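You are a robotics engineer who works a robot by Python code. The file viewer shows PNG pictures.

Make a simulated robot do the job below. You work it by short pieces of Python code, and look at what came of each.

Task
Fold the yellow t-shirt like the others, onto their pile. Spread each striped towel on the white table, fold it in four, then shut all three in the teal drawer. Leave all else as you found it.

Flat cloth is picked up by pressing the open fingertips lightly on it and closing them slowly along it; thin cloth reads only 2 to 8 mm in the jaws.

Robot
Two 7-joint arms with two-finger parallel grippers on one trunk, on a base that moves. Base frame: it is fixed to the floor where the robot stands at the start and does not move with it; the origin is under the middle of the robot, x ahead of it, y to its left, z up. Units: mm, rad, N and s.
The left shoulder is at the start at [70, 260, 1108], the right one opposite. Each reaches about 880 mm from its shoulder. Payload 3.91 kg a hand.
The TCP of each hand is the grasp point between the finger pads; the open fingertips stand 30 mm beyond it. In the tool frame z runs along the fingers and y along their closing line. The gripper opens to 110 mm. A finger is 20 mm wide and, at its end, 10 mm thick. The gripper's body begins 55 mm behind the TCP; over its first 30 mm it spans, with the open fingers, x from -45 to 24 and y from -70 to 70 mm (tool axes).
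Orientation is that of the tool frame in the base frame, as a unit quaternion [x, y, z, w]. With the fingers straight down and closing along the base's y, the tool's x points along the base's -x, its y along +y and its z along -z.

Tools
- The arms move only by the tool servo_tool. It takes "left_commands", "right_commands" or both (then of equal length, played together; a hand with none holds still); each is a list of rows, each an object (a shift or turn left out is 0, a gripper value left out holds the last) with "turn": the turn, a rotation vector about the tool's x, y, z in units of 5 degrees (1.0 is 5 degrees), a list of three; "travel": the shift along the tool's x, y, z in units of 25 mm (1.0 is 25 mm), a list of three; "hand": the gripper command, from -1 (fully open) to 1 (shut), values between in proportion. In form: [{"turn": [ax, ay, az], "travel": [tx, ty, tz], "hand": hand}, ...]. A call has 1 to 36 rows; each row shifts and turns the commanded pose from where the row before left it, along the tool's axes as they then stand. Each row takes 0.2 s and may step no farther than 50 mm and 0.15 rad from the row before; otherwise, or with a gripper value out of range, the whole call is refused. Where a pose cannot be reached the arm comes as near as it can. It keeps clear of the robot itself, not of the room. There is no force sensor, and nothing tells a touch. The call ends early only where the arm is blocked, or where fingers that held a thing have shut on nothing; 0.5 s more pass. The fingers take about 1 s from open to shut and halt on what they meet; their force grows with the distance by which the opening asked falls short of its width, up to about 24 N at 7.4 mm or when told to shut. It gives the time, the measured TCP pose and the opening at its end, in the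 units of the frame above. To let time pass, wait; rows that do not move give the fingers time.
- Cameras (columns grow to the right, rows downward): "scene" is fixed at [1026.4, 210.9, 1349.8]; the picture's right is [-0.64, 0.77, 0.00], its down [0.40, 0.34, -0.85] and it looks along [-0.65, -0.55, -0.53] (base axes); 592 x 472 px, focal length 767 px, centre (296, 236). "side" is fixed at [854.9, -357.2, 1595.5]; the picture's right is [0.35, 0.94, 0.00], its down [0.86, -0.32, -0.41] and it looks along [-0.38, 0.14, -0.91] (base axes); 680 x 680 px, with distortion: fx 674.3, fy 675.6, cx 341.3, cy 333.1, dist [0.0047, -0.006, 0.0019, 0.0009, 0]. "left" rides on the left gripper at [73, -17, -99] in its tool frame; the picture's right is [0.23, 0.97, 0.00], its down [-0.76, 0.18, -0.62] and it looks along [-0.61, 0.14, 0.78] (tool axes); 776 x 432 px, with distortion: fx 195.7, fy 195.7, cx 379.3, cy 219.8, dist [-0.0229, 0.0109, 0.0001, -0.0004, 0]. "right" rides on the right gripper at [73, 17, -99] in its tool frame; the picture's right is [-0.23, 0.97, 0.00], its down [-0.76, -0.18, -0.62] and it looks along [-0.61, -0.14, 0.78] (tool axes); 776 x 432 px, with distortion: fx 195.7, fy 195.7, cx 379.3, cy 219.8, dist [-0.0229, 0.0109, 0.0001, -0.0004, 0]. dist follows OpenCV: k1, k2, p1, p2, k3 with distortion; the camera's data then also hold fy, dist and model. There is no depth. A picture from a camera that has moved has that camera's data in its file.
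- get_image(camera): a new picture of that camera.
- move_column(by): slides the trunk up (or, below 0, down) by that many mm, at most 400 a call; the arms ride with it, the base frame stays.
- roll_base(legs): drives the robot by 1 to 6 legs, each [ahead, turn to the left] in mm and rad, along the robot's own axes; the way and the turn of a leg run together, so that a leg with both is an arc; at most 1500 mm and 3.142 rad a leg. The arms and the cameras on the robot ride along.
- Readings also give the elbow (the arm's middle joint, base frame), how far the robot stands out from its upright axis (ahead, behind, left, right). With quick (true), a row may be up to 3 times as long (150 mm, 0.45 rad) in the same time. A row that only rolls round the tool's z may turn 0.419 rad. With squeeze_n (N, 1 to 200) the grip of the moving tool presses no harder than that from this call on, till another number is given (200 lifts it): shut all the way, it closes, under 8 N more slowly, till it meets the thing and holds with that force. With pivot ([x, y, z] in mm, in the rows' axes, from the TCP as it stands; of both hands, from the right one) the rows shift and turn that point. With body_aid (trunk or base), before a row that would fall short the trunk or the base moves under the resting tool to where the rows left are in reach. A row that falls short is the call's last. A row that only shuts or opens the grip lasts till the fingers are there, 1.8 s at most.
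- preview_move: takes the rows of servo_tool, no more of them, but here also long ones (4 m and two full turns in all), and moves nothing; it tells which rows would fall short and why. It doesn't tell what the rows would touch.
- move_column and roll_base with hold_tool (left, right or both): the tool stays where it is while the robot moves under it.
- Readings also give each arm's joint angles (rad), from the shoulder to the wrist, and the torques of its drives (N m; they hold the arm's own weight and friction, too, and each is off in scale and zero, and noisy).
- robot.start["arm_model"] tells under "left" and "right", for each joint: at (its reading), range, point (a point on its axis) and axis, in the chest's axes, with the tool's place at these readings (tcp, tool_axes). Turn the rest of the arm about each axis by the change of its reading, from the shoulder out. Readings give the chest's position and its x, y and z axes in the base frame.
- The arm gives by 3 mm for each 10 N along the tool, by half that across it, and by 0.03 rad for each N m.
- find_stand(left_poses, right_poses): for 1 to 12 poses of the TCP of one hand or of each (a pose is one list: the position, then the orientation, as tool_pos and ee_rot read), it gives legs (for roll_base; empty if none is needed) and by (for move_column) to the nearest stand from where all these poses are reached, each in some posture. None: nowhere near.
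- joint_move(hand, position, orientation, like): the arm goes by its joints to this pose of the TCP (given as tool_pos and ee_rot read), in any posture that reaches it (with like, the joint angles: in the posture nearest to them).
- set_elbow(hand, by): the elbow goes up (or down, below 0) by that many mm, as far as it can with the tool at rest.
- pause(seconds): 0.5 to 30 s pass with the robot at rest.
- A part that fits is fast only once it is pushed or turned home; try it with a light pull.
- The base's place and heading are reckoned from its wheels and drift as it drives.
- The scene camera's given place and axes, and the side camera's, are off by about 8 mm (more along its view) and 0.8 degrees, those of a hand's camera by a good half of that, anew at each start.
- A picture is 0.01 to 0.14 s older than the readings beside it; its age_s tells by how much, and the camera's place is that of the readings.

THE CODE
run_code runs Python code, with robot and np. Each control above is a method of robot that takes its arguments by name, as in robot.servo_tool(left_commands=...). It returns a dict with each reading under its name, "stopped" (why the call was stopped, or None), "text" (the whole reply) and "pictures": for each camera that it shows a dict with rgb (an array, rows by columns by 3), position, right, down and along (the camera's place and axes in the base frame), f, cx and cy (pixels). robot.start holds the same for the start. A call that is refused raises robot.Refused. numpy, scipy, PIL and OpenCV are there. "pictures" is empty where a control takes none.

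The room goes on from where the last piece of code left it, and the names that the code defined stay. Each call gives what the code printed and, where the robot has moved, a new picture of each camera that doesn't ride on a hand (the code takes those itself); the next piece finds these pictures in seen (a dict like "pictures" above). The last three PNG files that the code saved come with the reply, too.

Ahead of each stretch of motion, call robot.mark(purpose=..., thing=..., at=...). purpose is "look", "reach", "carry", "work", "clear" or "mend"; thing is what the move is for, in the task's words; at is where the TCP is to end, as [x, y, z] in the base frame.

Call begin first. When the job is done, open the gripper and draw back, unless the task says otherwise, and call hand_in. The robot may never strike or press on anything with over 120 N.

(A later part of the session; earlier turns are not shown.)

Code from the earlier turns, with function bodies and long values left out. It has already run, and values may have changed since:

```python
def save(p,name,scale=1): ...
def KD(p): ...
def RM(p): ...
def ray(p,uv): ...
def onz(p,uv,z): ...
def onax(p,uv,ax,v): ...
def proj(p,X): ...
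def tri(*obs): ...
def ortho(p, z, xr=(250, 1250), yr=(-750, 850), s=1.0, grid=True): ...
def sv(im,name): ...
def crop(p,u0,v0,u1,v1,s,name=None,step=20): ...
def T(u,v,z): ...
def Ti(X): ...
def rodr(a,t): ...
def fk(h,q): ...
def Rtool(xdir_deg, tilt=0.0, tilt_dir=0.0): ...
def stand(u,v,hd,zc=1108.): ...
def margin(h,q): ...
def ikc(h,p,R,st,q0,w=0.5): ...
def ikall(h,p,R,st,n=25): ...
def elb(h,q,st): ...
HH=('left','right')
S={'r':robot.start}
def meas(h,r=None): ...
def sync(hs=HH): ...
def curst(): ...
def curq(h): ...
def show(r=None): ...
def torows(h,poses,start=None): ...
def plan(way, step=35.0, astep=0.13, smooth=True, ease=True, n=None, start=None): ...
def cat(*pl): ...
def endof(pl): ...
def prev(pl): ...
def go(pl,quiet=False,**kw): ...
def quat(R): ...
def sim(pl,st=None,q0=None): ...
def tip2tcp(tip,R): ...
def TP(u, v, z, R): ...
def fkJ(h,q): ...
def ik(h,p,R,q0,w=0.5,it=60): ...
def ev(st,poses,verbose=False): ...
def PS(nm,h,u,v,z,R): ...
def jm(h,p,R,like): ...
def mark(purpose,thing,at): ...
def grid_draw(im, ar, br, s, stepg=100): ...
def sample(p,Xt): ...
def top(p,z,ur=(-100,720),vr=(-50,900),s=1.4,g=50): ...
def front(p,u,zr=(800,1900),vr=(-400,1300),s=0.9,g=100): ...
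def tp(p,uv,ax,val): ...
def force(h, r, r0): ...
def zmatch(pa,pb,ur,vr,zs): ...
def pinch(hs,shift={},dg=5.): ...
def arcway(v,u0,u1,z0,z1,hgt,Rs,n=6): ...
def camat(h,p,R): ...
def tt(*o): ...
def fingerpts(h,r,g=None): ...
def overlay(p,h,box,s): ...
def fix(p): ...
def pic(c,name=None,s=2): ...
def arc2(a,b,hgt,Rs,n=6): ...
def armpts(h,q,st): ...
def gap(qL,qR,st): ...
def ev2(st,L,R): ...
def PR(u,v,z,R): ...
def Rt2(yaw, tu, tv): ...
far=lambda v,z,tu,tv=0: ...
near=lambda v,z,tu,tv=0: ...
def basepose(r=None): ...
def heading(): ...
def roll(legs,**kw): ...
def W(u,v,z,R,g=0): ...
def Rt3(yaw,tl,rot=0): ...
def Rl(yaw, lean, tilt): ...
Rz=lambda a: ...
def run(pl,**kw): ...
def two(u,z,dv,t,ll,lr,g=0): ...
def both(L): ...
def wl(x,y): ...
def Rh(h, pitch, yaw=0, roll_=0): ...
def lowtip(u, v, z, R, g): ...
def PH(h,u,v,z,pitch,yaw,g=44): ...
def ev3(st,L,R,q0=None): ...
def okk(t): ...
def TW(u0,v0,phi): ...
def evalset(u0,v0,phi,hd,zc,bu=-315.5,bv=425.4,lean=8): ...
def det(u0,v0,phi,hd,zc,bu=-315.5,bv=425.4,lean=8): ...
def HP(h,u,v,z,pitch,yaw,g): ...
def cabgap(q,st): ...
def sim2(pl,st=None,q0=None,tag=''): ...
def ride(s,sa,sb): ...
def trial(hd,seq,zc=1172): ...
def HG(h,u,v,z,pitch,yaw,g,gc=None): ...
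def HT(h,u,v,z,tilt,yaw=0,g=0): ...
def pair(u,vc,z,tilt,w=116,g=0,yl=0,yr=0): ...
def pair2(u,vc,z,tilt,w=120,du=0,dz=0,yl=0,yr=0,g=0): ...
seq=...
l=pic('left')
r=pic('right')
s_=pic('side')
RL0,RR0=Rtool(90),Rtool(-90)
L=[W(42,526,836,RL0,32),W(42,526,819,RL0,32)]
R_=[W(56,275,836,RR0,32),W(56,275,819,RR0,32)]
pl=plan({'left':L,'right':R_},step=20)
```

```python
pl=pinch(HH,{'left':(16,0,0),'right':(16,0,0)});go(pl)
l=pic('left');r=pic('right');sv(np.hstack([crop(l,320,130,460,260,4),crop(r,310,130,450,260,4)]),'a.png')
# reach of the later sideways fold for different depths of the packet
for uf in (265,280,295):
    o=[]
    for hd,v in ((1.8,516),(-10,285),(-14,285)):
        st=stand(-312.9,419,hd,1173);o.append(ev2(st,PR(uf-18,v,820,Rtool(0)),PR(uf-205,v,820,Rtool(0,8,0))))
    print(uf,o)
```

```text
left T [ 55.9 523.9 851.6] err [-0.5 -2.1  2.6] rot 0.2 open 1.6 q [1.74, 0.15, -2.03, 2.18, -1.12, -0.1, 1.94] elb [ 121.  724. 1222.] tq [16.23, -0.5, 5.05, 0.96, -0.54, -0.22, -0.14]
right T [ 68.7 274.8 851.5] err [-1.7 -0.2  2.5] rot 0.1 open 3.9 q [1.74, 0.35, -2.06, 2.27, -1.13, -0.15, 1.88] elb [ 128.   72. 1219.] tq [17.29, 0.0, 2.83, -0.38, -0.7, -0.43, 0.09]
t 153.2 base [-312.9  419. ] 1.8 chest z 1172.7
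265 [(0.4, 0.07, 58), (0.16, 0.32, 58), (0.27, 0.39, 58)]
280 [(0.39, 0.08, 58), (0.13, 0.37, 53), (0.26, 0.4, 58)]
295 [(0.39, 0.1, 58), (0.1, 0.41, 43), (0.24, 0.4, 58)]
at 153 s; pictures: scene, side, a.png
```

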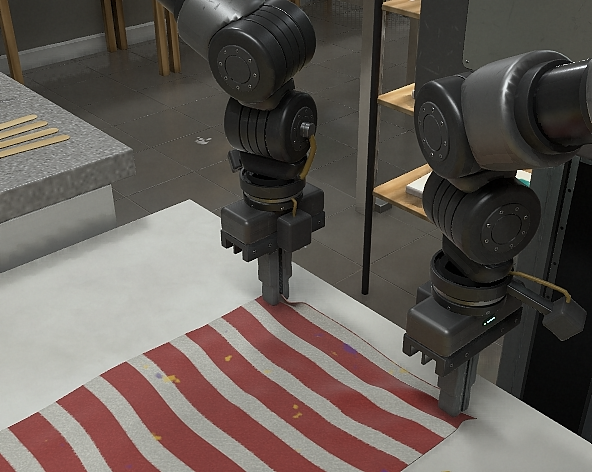

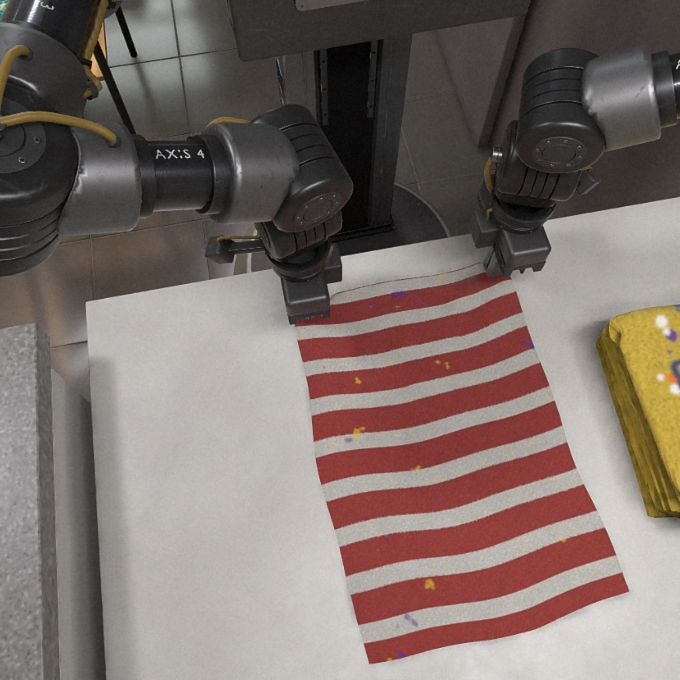

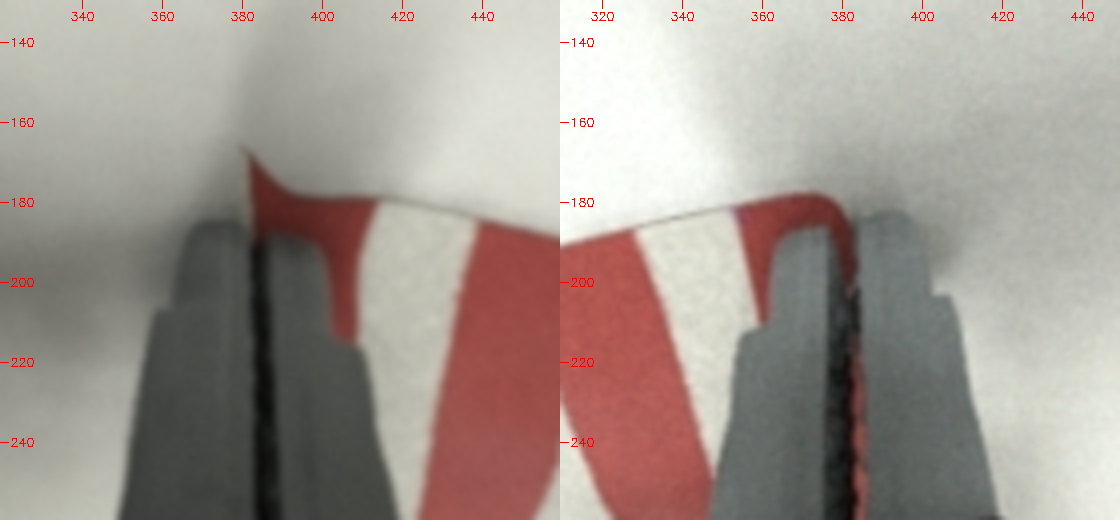

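```python
seq=[(W(60,526,850,RL0),W(70,275,850,RR0)),(W(62,526,960,RL0),W(66,275,960,RR0)),(W(58,526,1068,RL0),W(60,275,1068,RR0))]
mark('work','red striped towel',seq[-1][0][0])
pl=plan(both(seq),step=28);sim2(pl);run(pl)
l=pic('left');r=pic('right');s_=pic('side');save(l,'a.png',1.4);save(r,'b.png',1.4);sv(top(s_,826,(-50,520),(100,700),1.5),'c.png')
```

```text
cab 122 gap 123 | l e0 m0.26(j4) [2.36, 0.26, -1.84, 2.2, -1.06, 0.58, 1.95] elb[12, 762, 1431] | r e0 m0.14(j4) [2.41, 0.43, -1.91, 2.32, -1.07, 0.57, 1.93] elb[11, 39, 1431]
preview 10 rows: every row is in reach
t: 154.3
left_tool_pos: [518.7, -21.6, 911.3]
left_ee_rot: [0.759, 0.651, -0.001, -0.003]
left_opening: 0.0
left_joint angles: [1.864, 0.18, -1.934, 2.229, -1.154, 0.052, 1.974]
left_joint torques: [16.28, -1.21, 6.85, -0.6, -0.05, -0.08, -0.13]
left_elbow: [598.0, 179.0, 1272.0]
right_tool_pos: [488.1, -269.5, 910.6]
right_ee_rot: [-0.651, 0.759, 0.0, 0.0]
right_opening: 1.8
right_joint angles: [1.874, 0.37, -1.977, 2.339, -1.168, 0.009, 1.941]
right_joint torques: [18.69, -0.18, 5.27, -0.72, 0.01, -0.11, 0.1]
right_elbow: [502.0, -484.0, 1270.0]
left joints allow a turn about the tool's z of: [4.887, -1.047]
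right joints allow a turn about the tool's z of: [1.047, -4.887]
trunk travel left (down, up): [-683.0, 257.0]
robot x, y, heading: [132.0, -68.1, -0.122]
stands out: [510.0, 280.0, 380.0, 450.0]
chest position: [131.0, -65.6, 1172.6]
chest axes: [[0.9925, -0.1219, -0.0009], [0.1219, 0.9925, 0.0001], [0.0009, -0.0002, 1.0]]
stopped in row 3 (left hand): the held thing left the tool; the commanded pose is now the measured one
Traceback (most recent call last):
  File "code97", line 3, in <module>
    pl=plan(both(seq),step=28);sim2(pl);run(pl)
                                        ~~~^^^^
  File "code56", line 4, in run
    assert go(pl,**kw),'move stopped'
           ~~^^^^^^^^^
AssertionError: move stopped
at 154 s; pictures: scene, side
```

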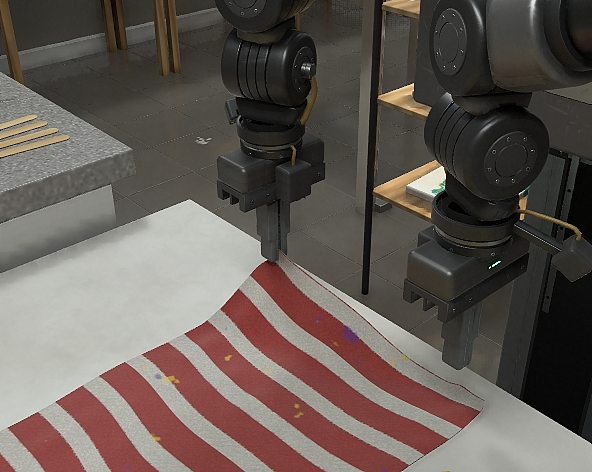

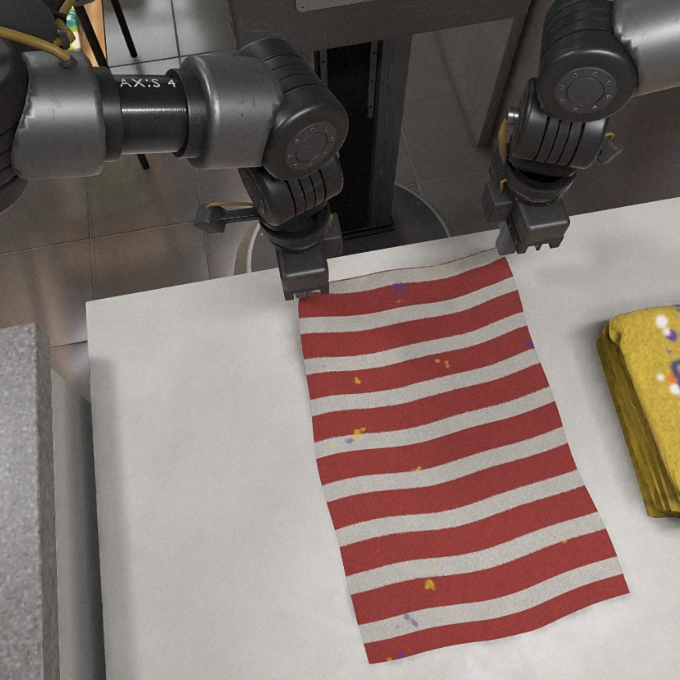

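```python
l0,r0=l,r
l=pic('left');r=pic('right');sv(np.vstack([np.hstack([crop(l0,340,150,430,240,6),crop(r0,335,150,425,240,6)]),np.hstack([crop(l,340,150,430,240,6),crop(r,335,150,425,240,6)])]),'a.png')
sv(top(l,824,(-20,180),(400,640),3.5,20),'b.png')
sc=pic('scene');crop(sc,220,200,520,470,3.5,'c.png')
show()
```

```text
STOPPED: stopped in row 3 (left hand): the held thing left the tool; the commanded pose is now the measured one
left T [ 62.3 524.1 911.3] err [0. 0. 0.] rot 0.0 open 0.0 q [1.86, 0.18, -1.93, 2.23, -1.15, 0.05, 1.97] elb [ 110.  734. 1272.] tq [16.28, -1.21, 6.85, -0.6, -0.05, -0.08, -0.13]
right T [ 69.9 274.4 910.6] err [0. 0. 0.] rot 0.0 open 1.8 q [1.87, 0.37, -1.98, 2.34, -1.17, 0.01, 1.94] elb [ 116.   65. 1270.] tq [18.69, -0.18, 5.27, -0.72, 0.01, -0.11, 0.1]
t 154.3 base [-312.8  419. ] 1.8 chest z 1172.6
at 154 s; pictures: a.png, b.png, c.png
```

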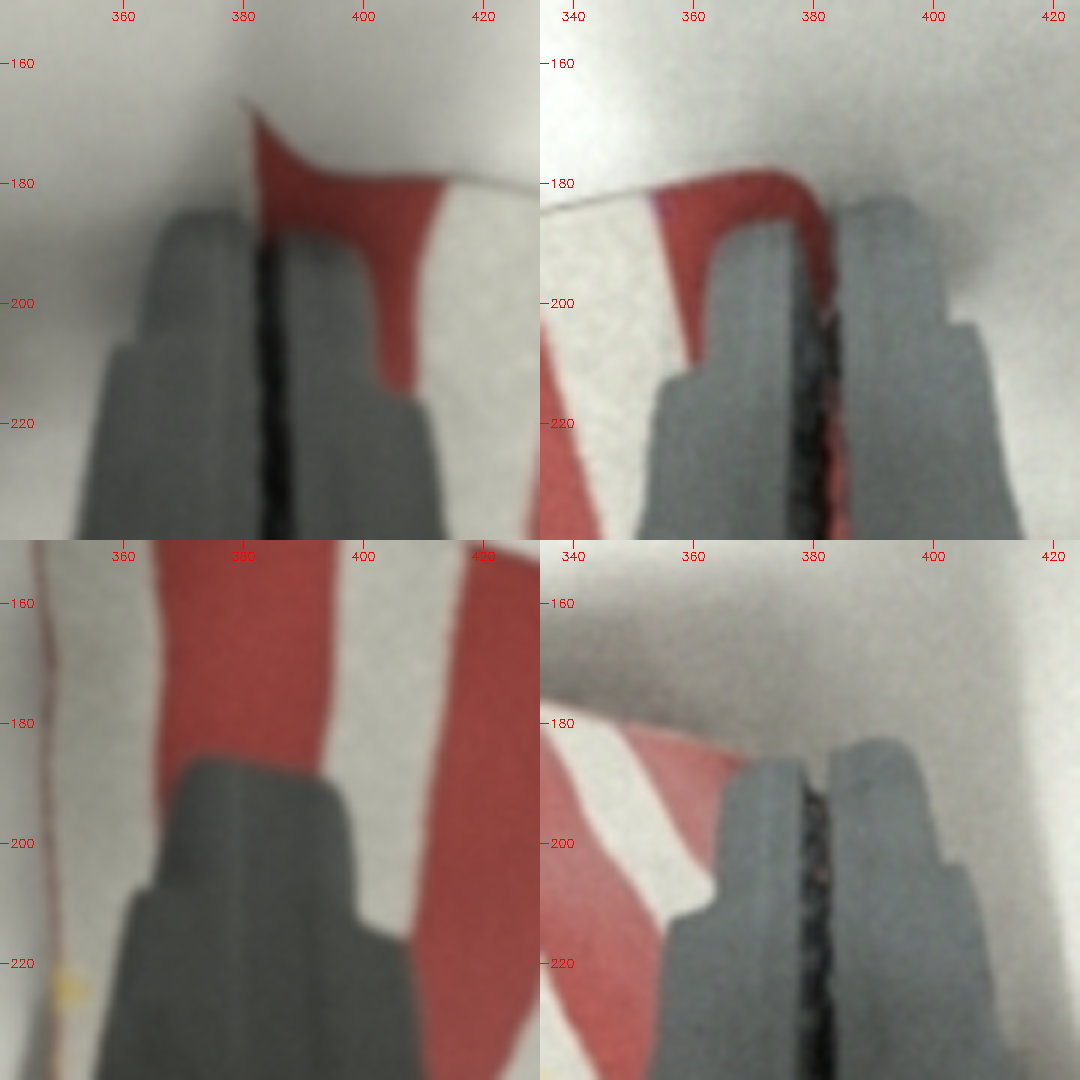

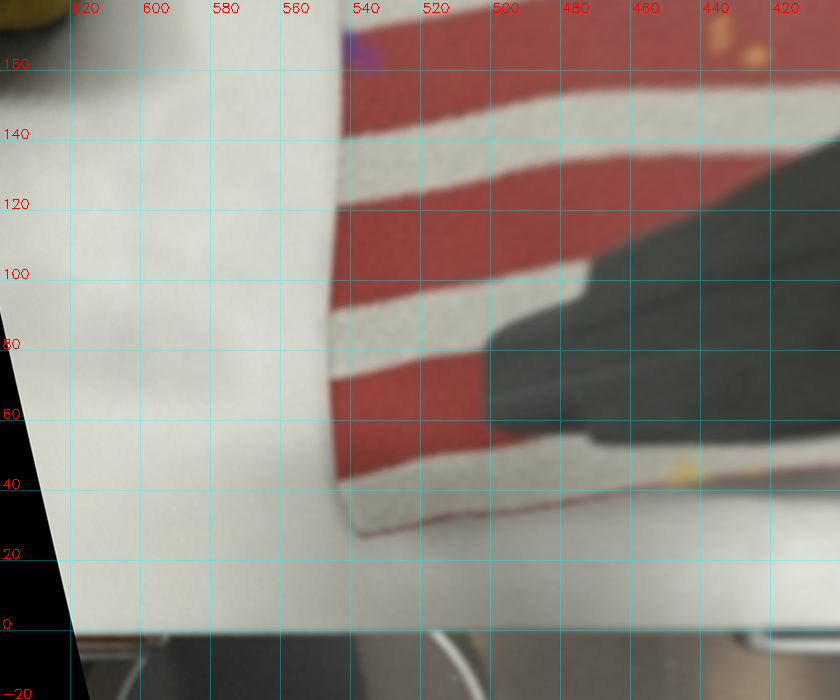

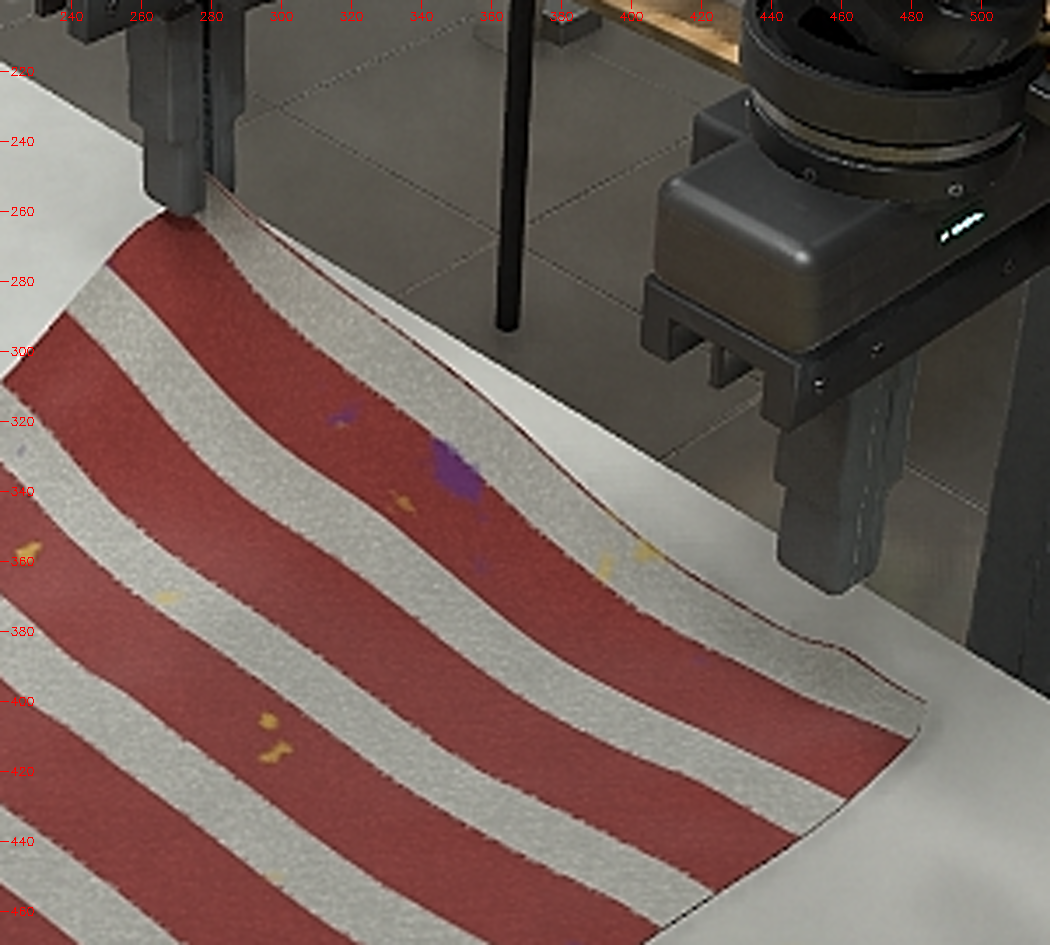

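```python
L=[W(52,526,850,RL0,44),W(49,526,832,RL0,44),W(49,526,819,RL0,44)]
mark('mend','red striped towel',L[-1][0])
pl=plan({'left':L},step=16);run(pl)
l1=pic('left');sc1=pic('scene')
pl=pinch(['left'],{'left':(21,0,0)});go(pl)
l=pic('left');sc=pic('scene')
sv(np.vstack([np.hstack([crop(l1,330,140,440,240,5),crop(l,330,140,440,240,5)]),np.hstack([crop(sc1,400,360,510,460,5),crop(sc,400,360,510,460,5)])]),'a.png')
```

```text
preview 6 rows: every row is in reach
left T [ 48.6 525.9 851.4] err [-0.4 -0.1  2.4] rot 0.2 open 43.7 q [1.72, 0.15, -2.01, 2.21, -1.15, -0.12, 1.97] elb [ 121.  725. 1216.] tq [14.16, -2.19, 5.57, 0.29, 0.27, -0.24, -0.04]
right T [ 68.8 274.5 911.1] err [-1.1  0.   0.5] rot 0.2 open 1.8 q [1.87, 0.37, -1.98, 2.34, -1.17, 0.01, 1.94] elb [ 116.   65. 1270.] tq [18.63, -0.75, 5.64, -0.54, -0.01, -0.29, 0.11]
t 156.0 base [-312.8  419. ] 1.8 chest z 1172.9
left T [ 66.8 525.  851.3] err [-1.1 -1.   2.3] rot 0.3 open 4.1 q [1.72, 0.16, -2.0, 2.15, -1.15, -0.1, 1.9] elb [ 121.  729. 1217.] tq [15.3, -0.87, 6.03, -0.15, -0.28, -0.37, -0.12]
right T [ 68.8 274.6 910.9] err [-1.1  0.1  0.3] rot 0.2 open 1.8 q [1.87, 0.37, -1.98, 2.34, -1.17, 0.01, 1.94] elb [ 116.   65. 1269.] tq [19.08, -0.21, 5.25, -0.57, -0.26, -0.08, 0.07]
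t 157.8 base [-312.9  419. ] 1.8 chest z 1172.7
at 158 s; pictures: scene, side, a.png
```

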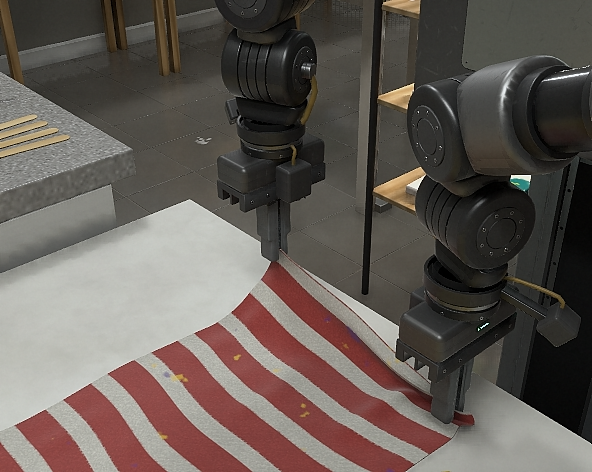

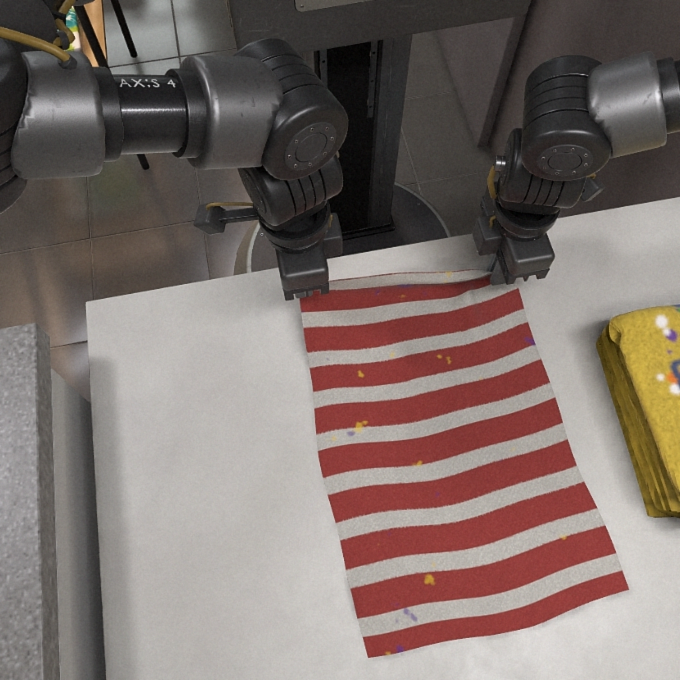

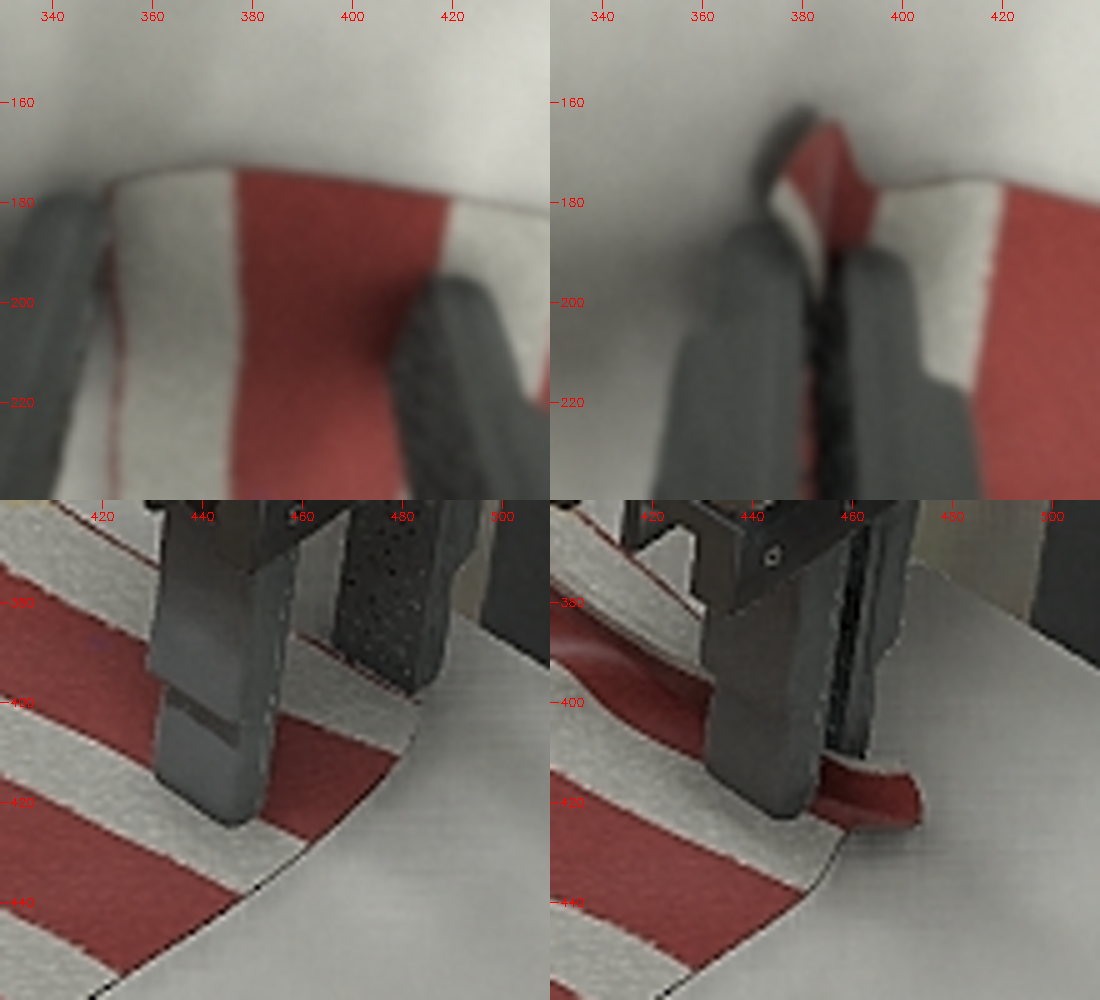

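```python
seq=[(W(68,526,880,RL0),W(68,275,890,RR0)),(W(64,526,965,RL0),W(64,275,975,RR0))]
mark('work','red striped towel',seq[-1][0][0])
pl=plan(both(seq),step=25);run(pl)
l=pic('left');r=pic('right');sc=pic('scene')
sv(np.hstack([crop(l,330,140,440,240,5),crop(r,330,140,440,240,5)]),'a.png');crop(sc,220,130,540,400,3.5,'c.png')
```

```text
preview 7 rows: every row is in reach
left T [ 63.2 525.7 995.2] err [-0.8 -0.3  0.2] rot 0.3 open 2.5 q [2.05, 0.23, -1.82, 2.26, -1.18, 0.27, 2.0] elb [  81.  751. 1338.] tq [15.48, -1.34, 6.24, -2.25, -0.13, -0.21, -0.16]
right T [  63.4  274.8 1005.7] err [-0.6 -0.2  0.7] rot 0.0 open 1.8 q [2.09, 0.42, -1.84, 2.39, -1.19, 0.29, 1.99] elb [  81.   47. 1344.] tq [17.64, -0.48, 5.47, -2.52, -0.17, -0.12, 0.03]
t 159.8 base [-312.9  419. ] 1.8 chest z 1172.6
at 160 s; pictures: scene, side, a.png, c.png
```

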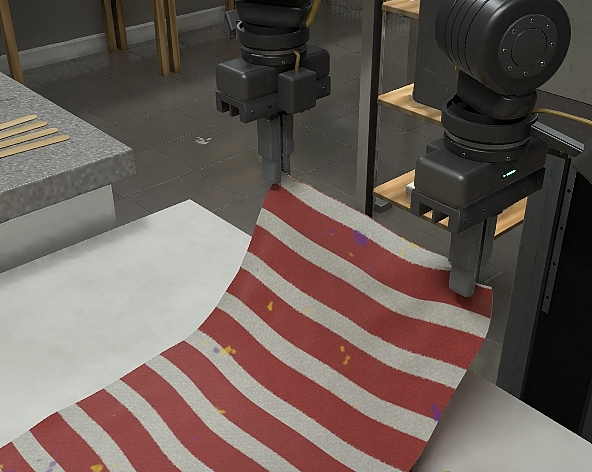

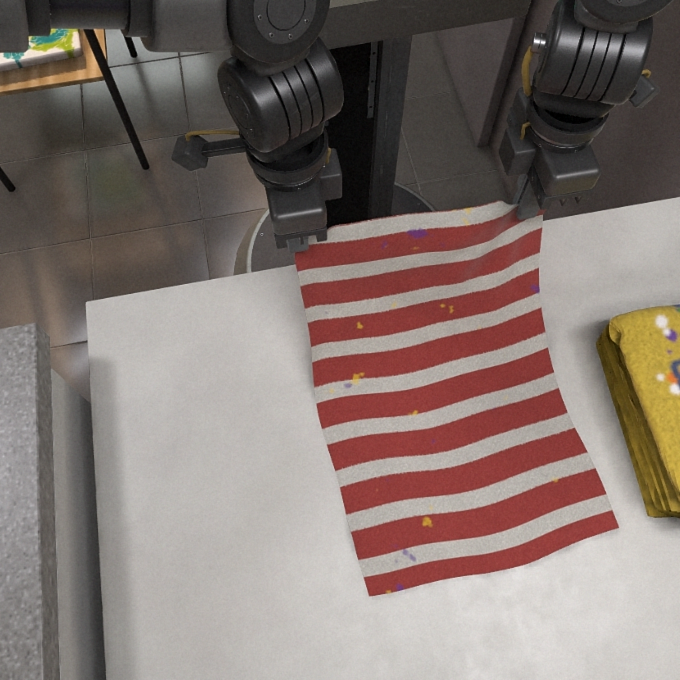

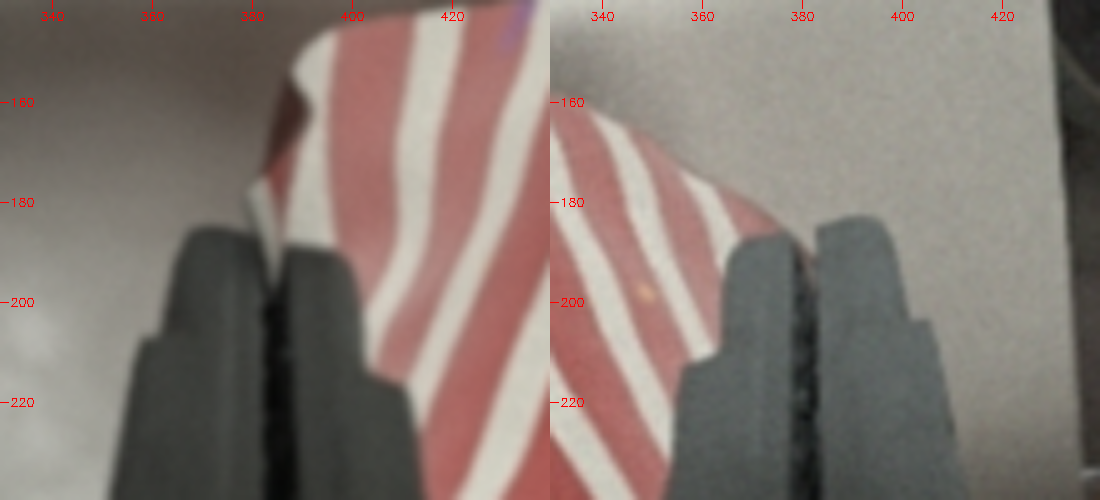

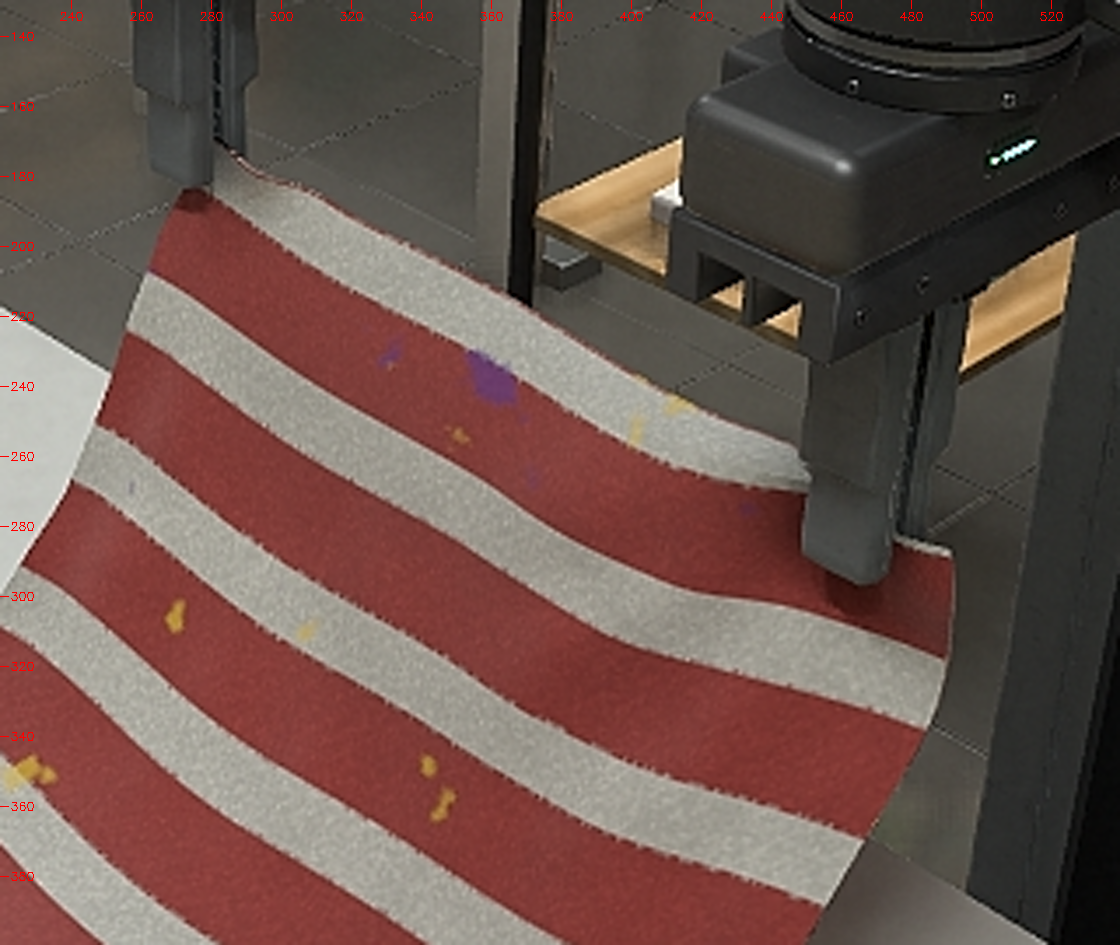

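```python
seq=[(W(58,526,1060,RL0),W(58,276,1074,RR0))]
mark('work','red striped towel',seq[-1][0][0])
pl=plan(both(seq),step=25);run(pl)
l=pic('left');r=pic('right');s_=pic('side')
sv(top(s_,826,(-50,520),(100,700),1.5),'c.png');sv(np.hstack([top(l,824,(50,400),(220,620),1.6,50),top(r,824,(50,400),(180,580),1.6,50)]),'a.png')
```

```text
preview 5 rows: every row is in reach
left T [  57.2  526.5 1090.5] err [-0.8  0.5  0.5] rot 0.4 open 2.5 q [2.24, 0.28, -1.69, 2.22, -1.22, 0.54, 1.96] elb [  39.  768. 1399.] tq [14.04, -1.39, 5.9, -3.93, -0.1, -0.28, -0.13]
right T [  57.2  275.7 1105.1] err [-0.8 -0.3  1.1] rot 0.0 open 1.8 q [2.31, 0.46, -1.73, 2.32, -1.22, 0.6, 1.94] elb [  31.   31. 1408.] tq [15.51, -1.76, 4.52, -3.68, -0.01, -0.19, 0.11]
t 161.4 base [-312.8  419. ] 1.8 chest z 1172.8
at 162 s; pictures: scene, side, c.png, a.png
```

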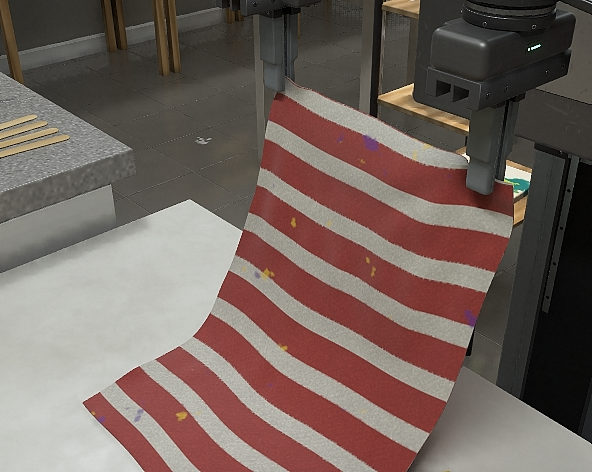

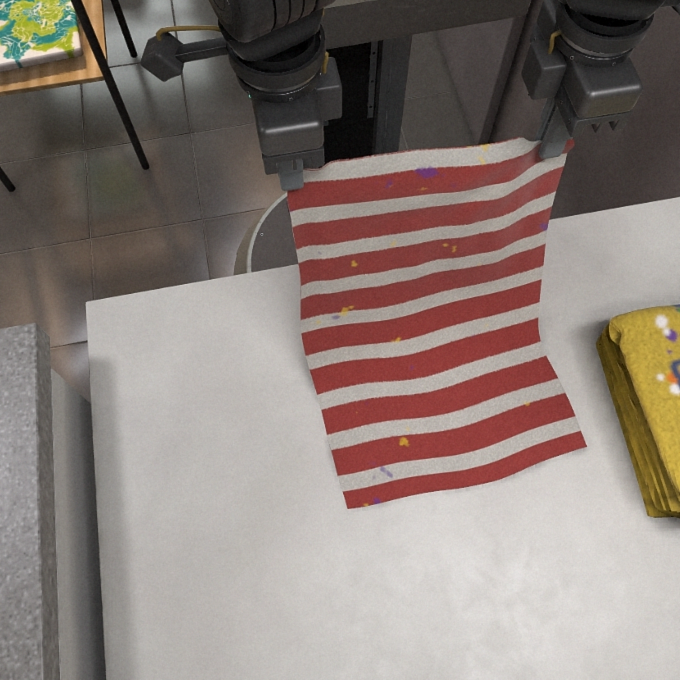

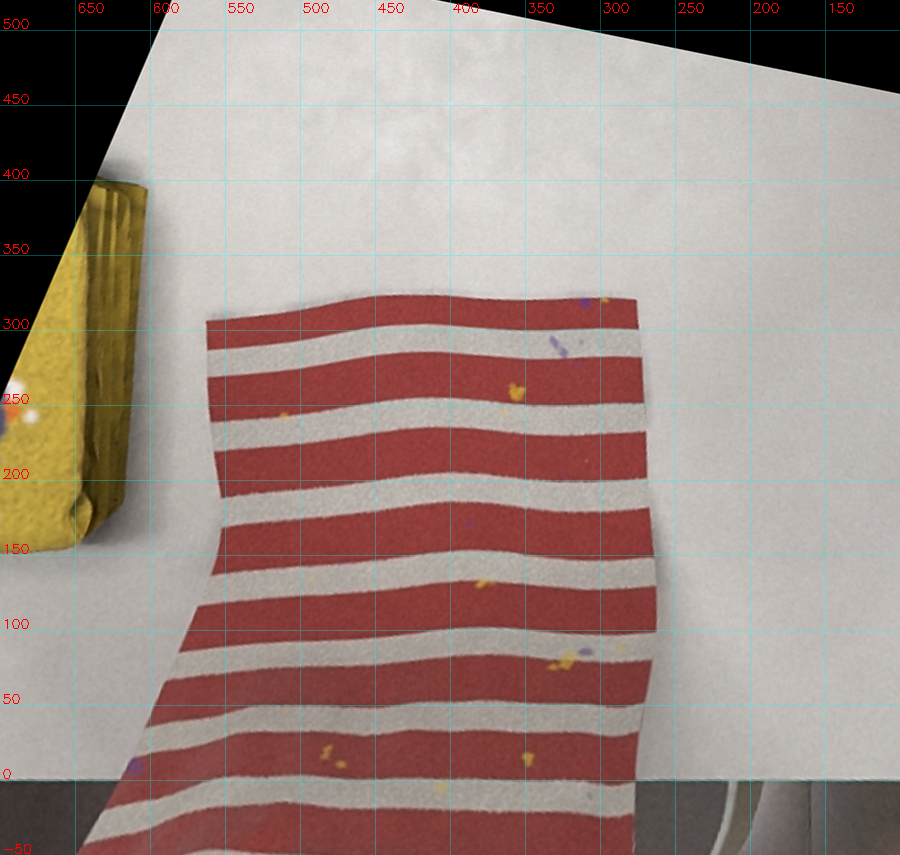

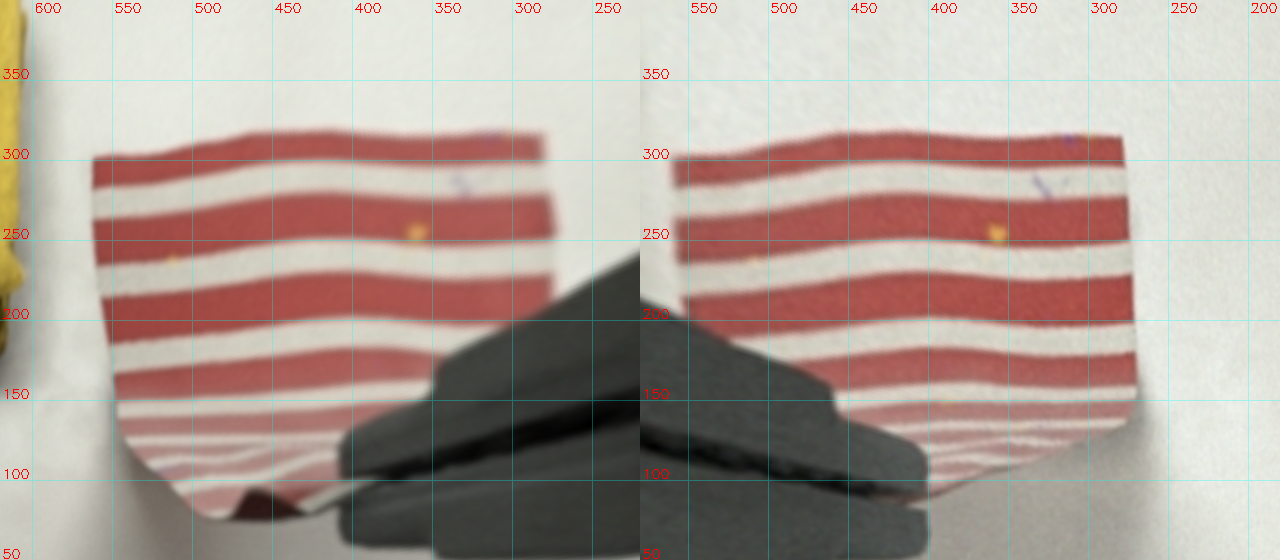

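```python
seq=[(W(54,508,1082,RL0),W(54,258,1096,RR0)),(W(66,510,1050,RL0),W(72,260,1064,RR0)),(W(84,514,1005,RL0),W(96,264,1020,RR0))]
mark('work','red striped towel',seq[-1][0][0])
pl=plan(both(seq),step=22);sim2(pl);run(pl)
l=pic('left');r=pic('right');s_=pic('side')
sv(np.hstack([top(l,824,(0,400),(220,620),1.6,50),top(r,824,(0,400),(180,580),1.6,50)]),'a.png')
```

```text
cab 129 gap 126 | l e0 m0.32(j4) [2.23, 0.19, -1.94, 2.15, -1.03, 0.41, 1.92] elb[51, 738, 1393] | r e0 m0.19(j4) [2.32, 0.42, -2.05, 2.26, -1.04, 0.44, 1.82] elb[39, 43, 1405]
preview 7 rows: every row is in reach
left T [  83.4  514.2 1035.5] err [-0.6  0.2  0.5] rot 0.2 open 2.5 q [2.11, 0.23, -1.78, 2.15, -1.2, 0.39, 1.91] elb [  70.  750. 1361.] tq [16.71, -0.33, 7.19, -2.49, -0.16, -0.22, -0.08]
right T [  95.   264.3 1050.1] err [-1.   0.3  0.1] rot 0.2 open 1.8 q [2.18, 0.47, -1.84, 2.26, -1.24, 0.43, 1.82] elb [  60.   30. 1367.] tq [17.78, -1.5, 5.42, -2.51, 0.05, -0.22, 0.1]
t 163.6 base [-312.9  419. ] 1.8 chest z 1172.8
at 164 s; pictures: scene, side, a.png
```

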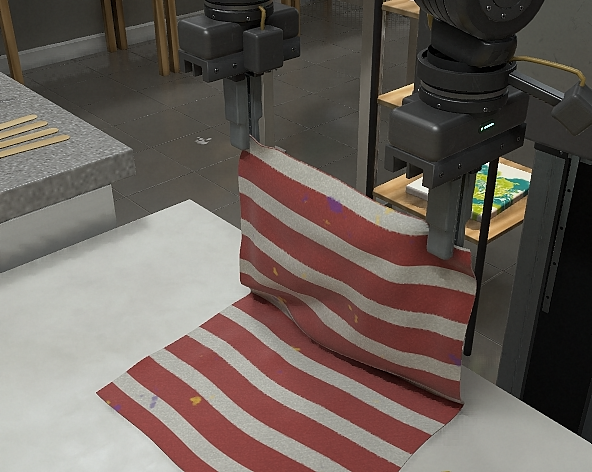

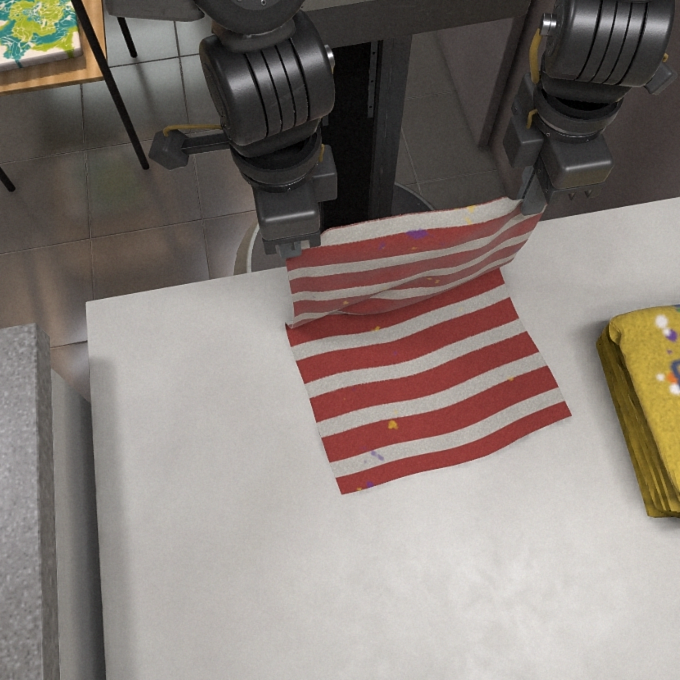

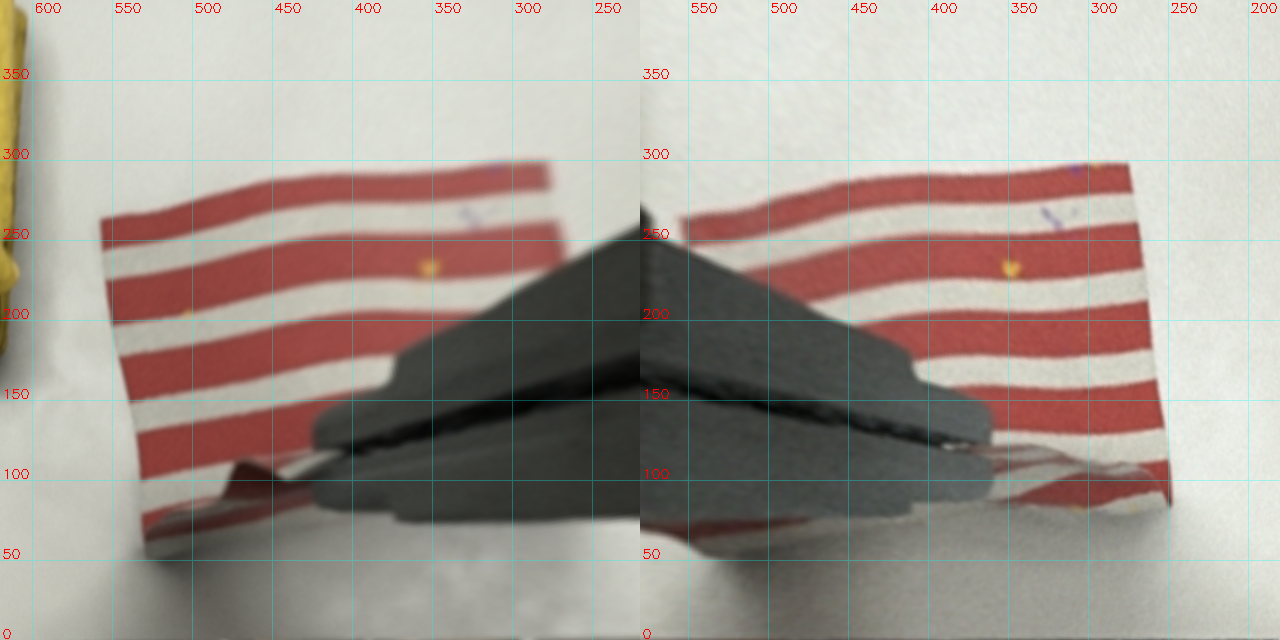

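```python
RL7,RR7=Rtool(97),Rtool(-83)
seq=[(W(150,521,940,Rtool(94)),W(183,274,948,Rtool(-86))),(W(205,528,874,RL7),W(248,282,876,RR7)),(W(225,530,838,RL7),W(269,284,838,RR7))]
mark('work','red striped towel',seq[-1][0][0])
pl=plan(both(seq),step=24);sim2(pl);run(pl)
l=pic('left');r=pic('right');s_=pic('side');sc=pic('scene')
sv(np.hstack([top(l,826,(0,350),(420,620),2.6,20),top(r,826,(0,350),(200,400),2.6,20)]),'a.png');sv(top(s_,828,(-20,400),(180,620),2),'c.png');crop(sc,60,220,480,472,2.6,'b.png')
```

```text
cab 154 gap 117 | l e0 m0.38(j4) [1.81, 0.11, -2.17, 1.57, -1.0, 0.24, 1.54] elb[118, 712, 1247] | r e0 m0.29(j4) [1.79, 0.23, -2.18, 1.47, -1.04, 0.27, 1.16] elb[134, 116, 1238]
preview 12 rows: every row is in reach
left T [224.  530.2 869.3] err [-1.   0.2  1.3] rot 0.4 open 2.5 q [1.78, 0.14, -2.09, 1.56, -1.08, 0.21, 1.51] elb [ 119.  722. 1235.] tq [21.63, -0.37, 7.28, -1.12, -0.03, -0.22, -0.02]
right T [268.4 283.8 868. ] err [-0.6 -0.2  0. ] rot 0.3 open 1.8 q [1.78, 0.24, -2.13, 1.47, -1.08, 0.25, 1.14] elb [ 135.  111. 1232.] tq [25.55, 0.2, 6.05, -1.75, -0.02, -0.32, 0.14]
t 167.2 base [-312.8  419. ] 1.8 chest z 1172.5
at 167 s; pictures: scene, side, a.png, c.png, b.png
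```

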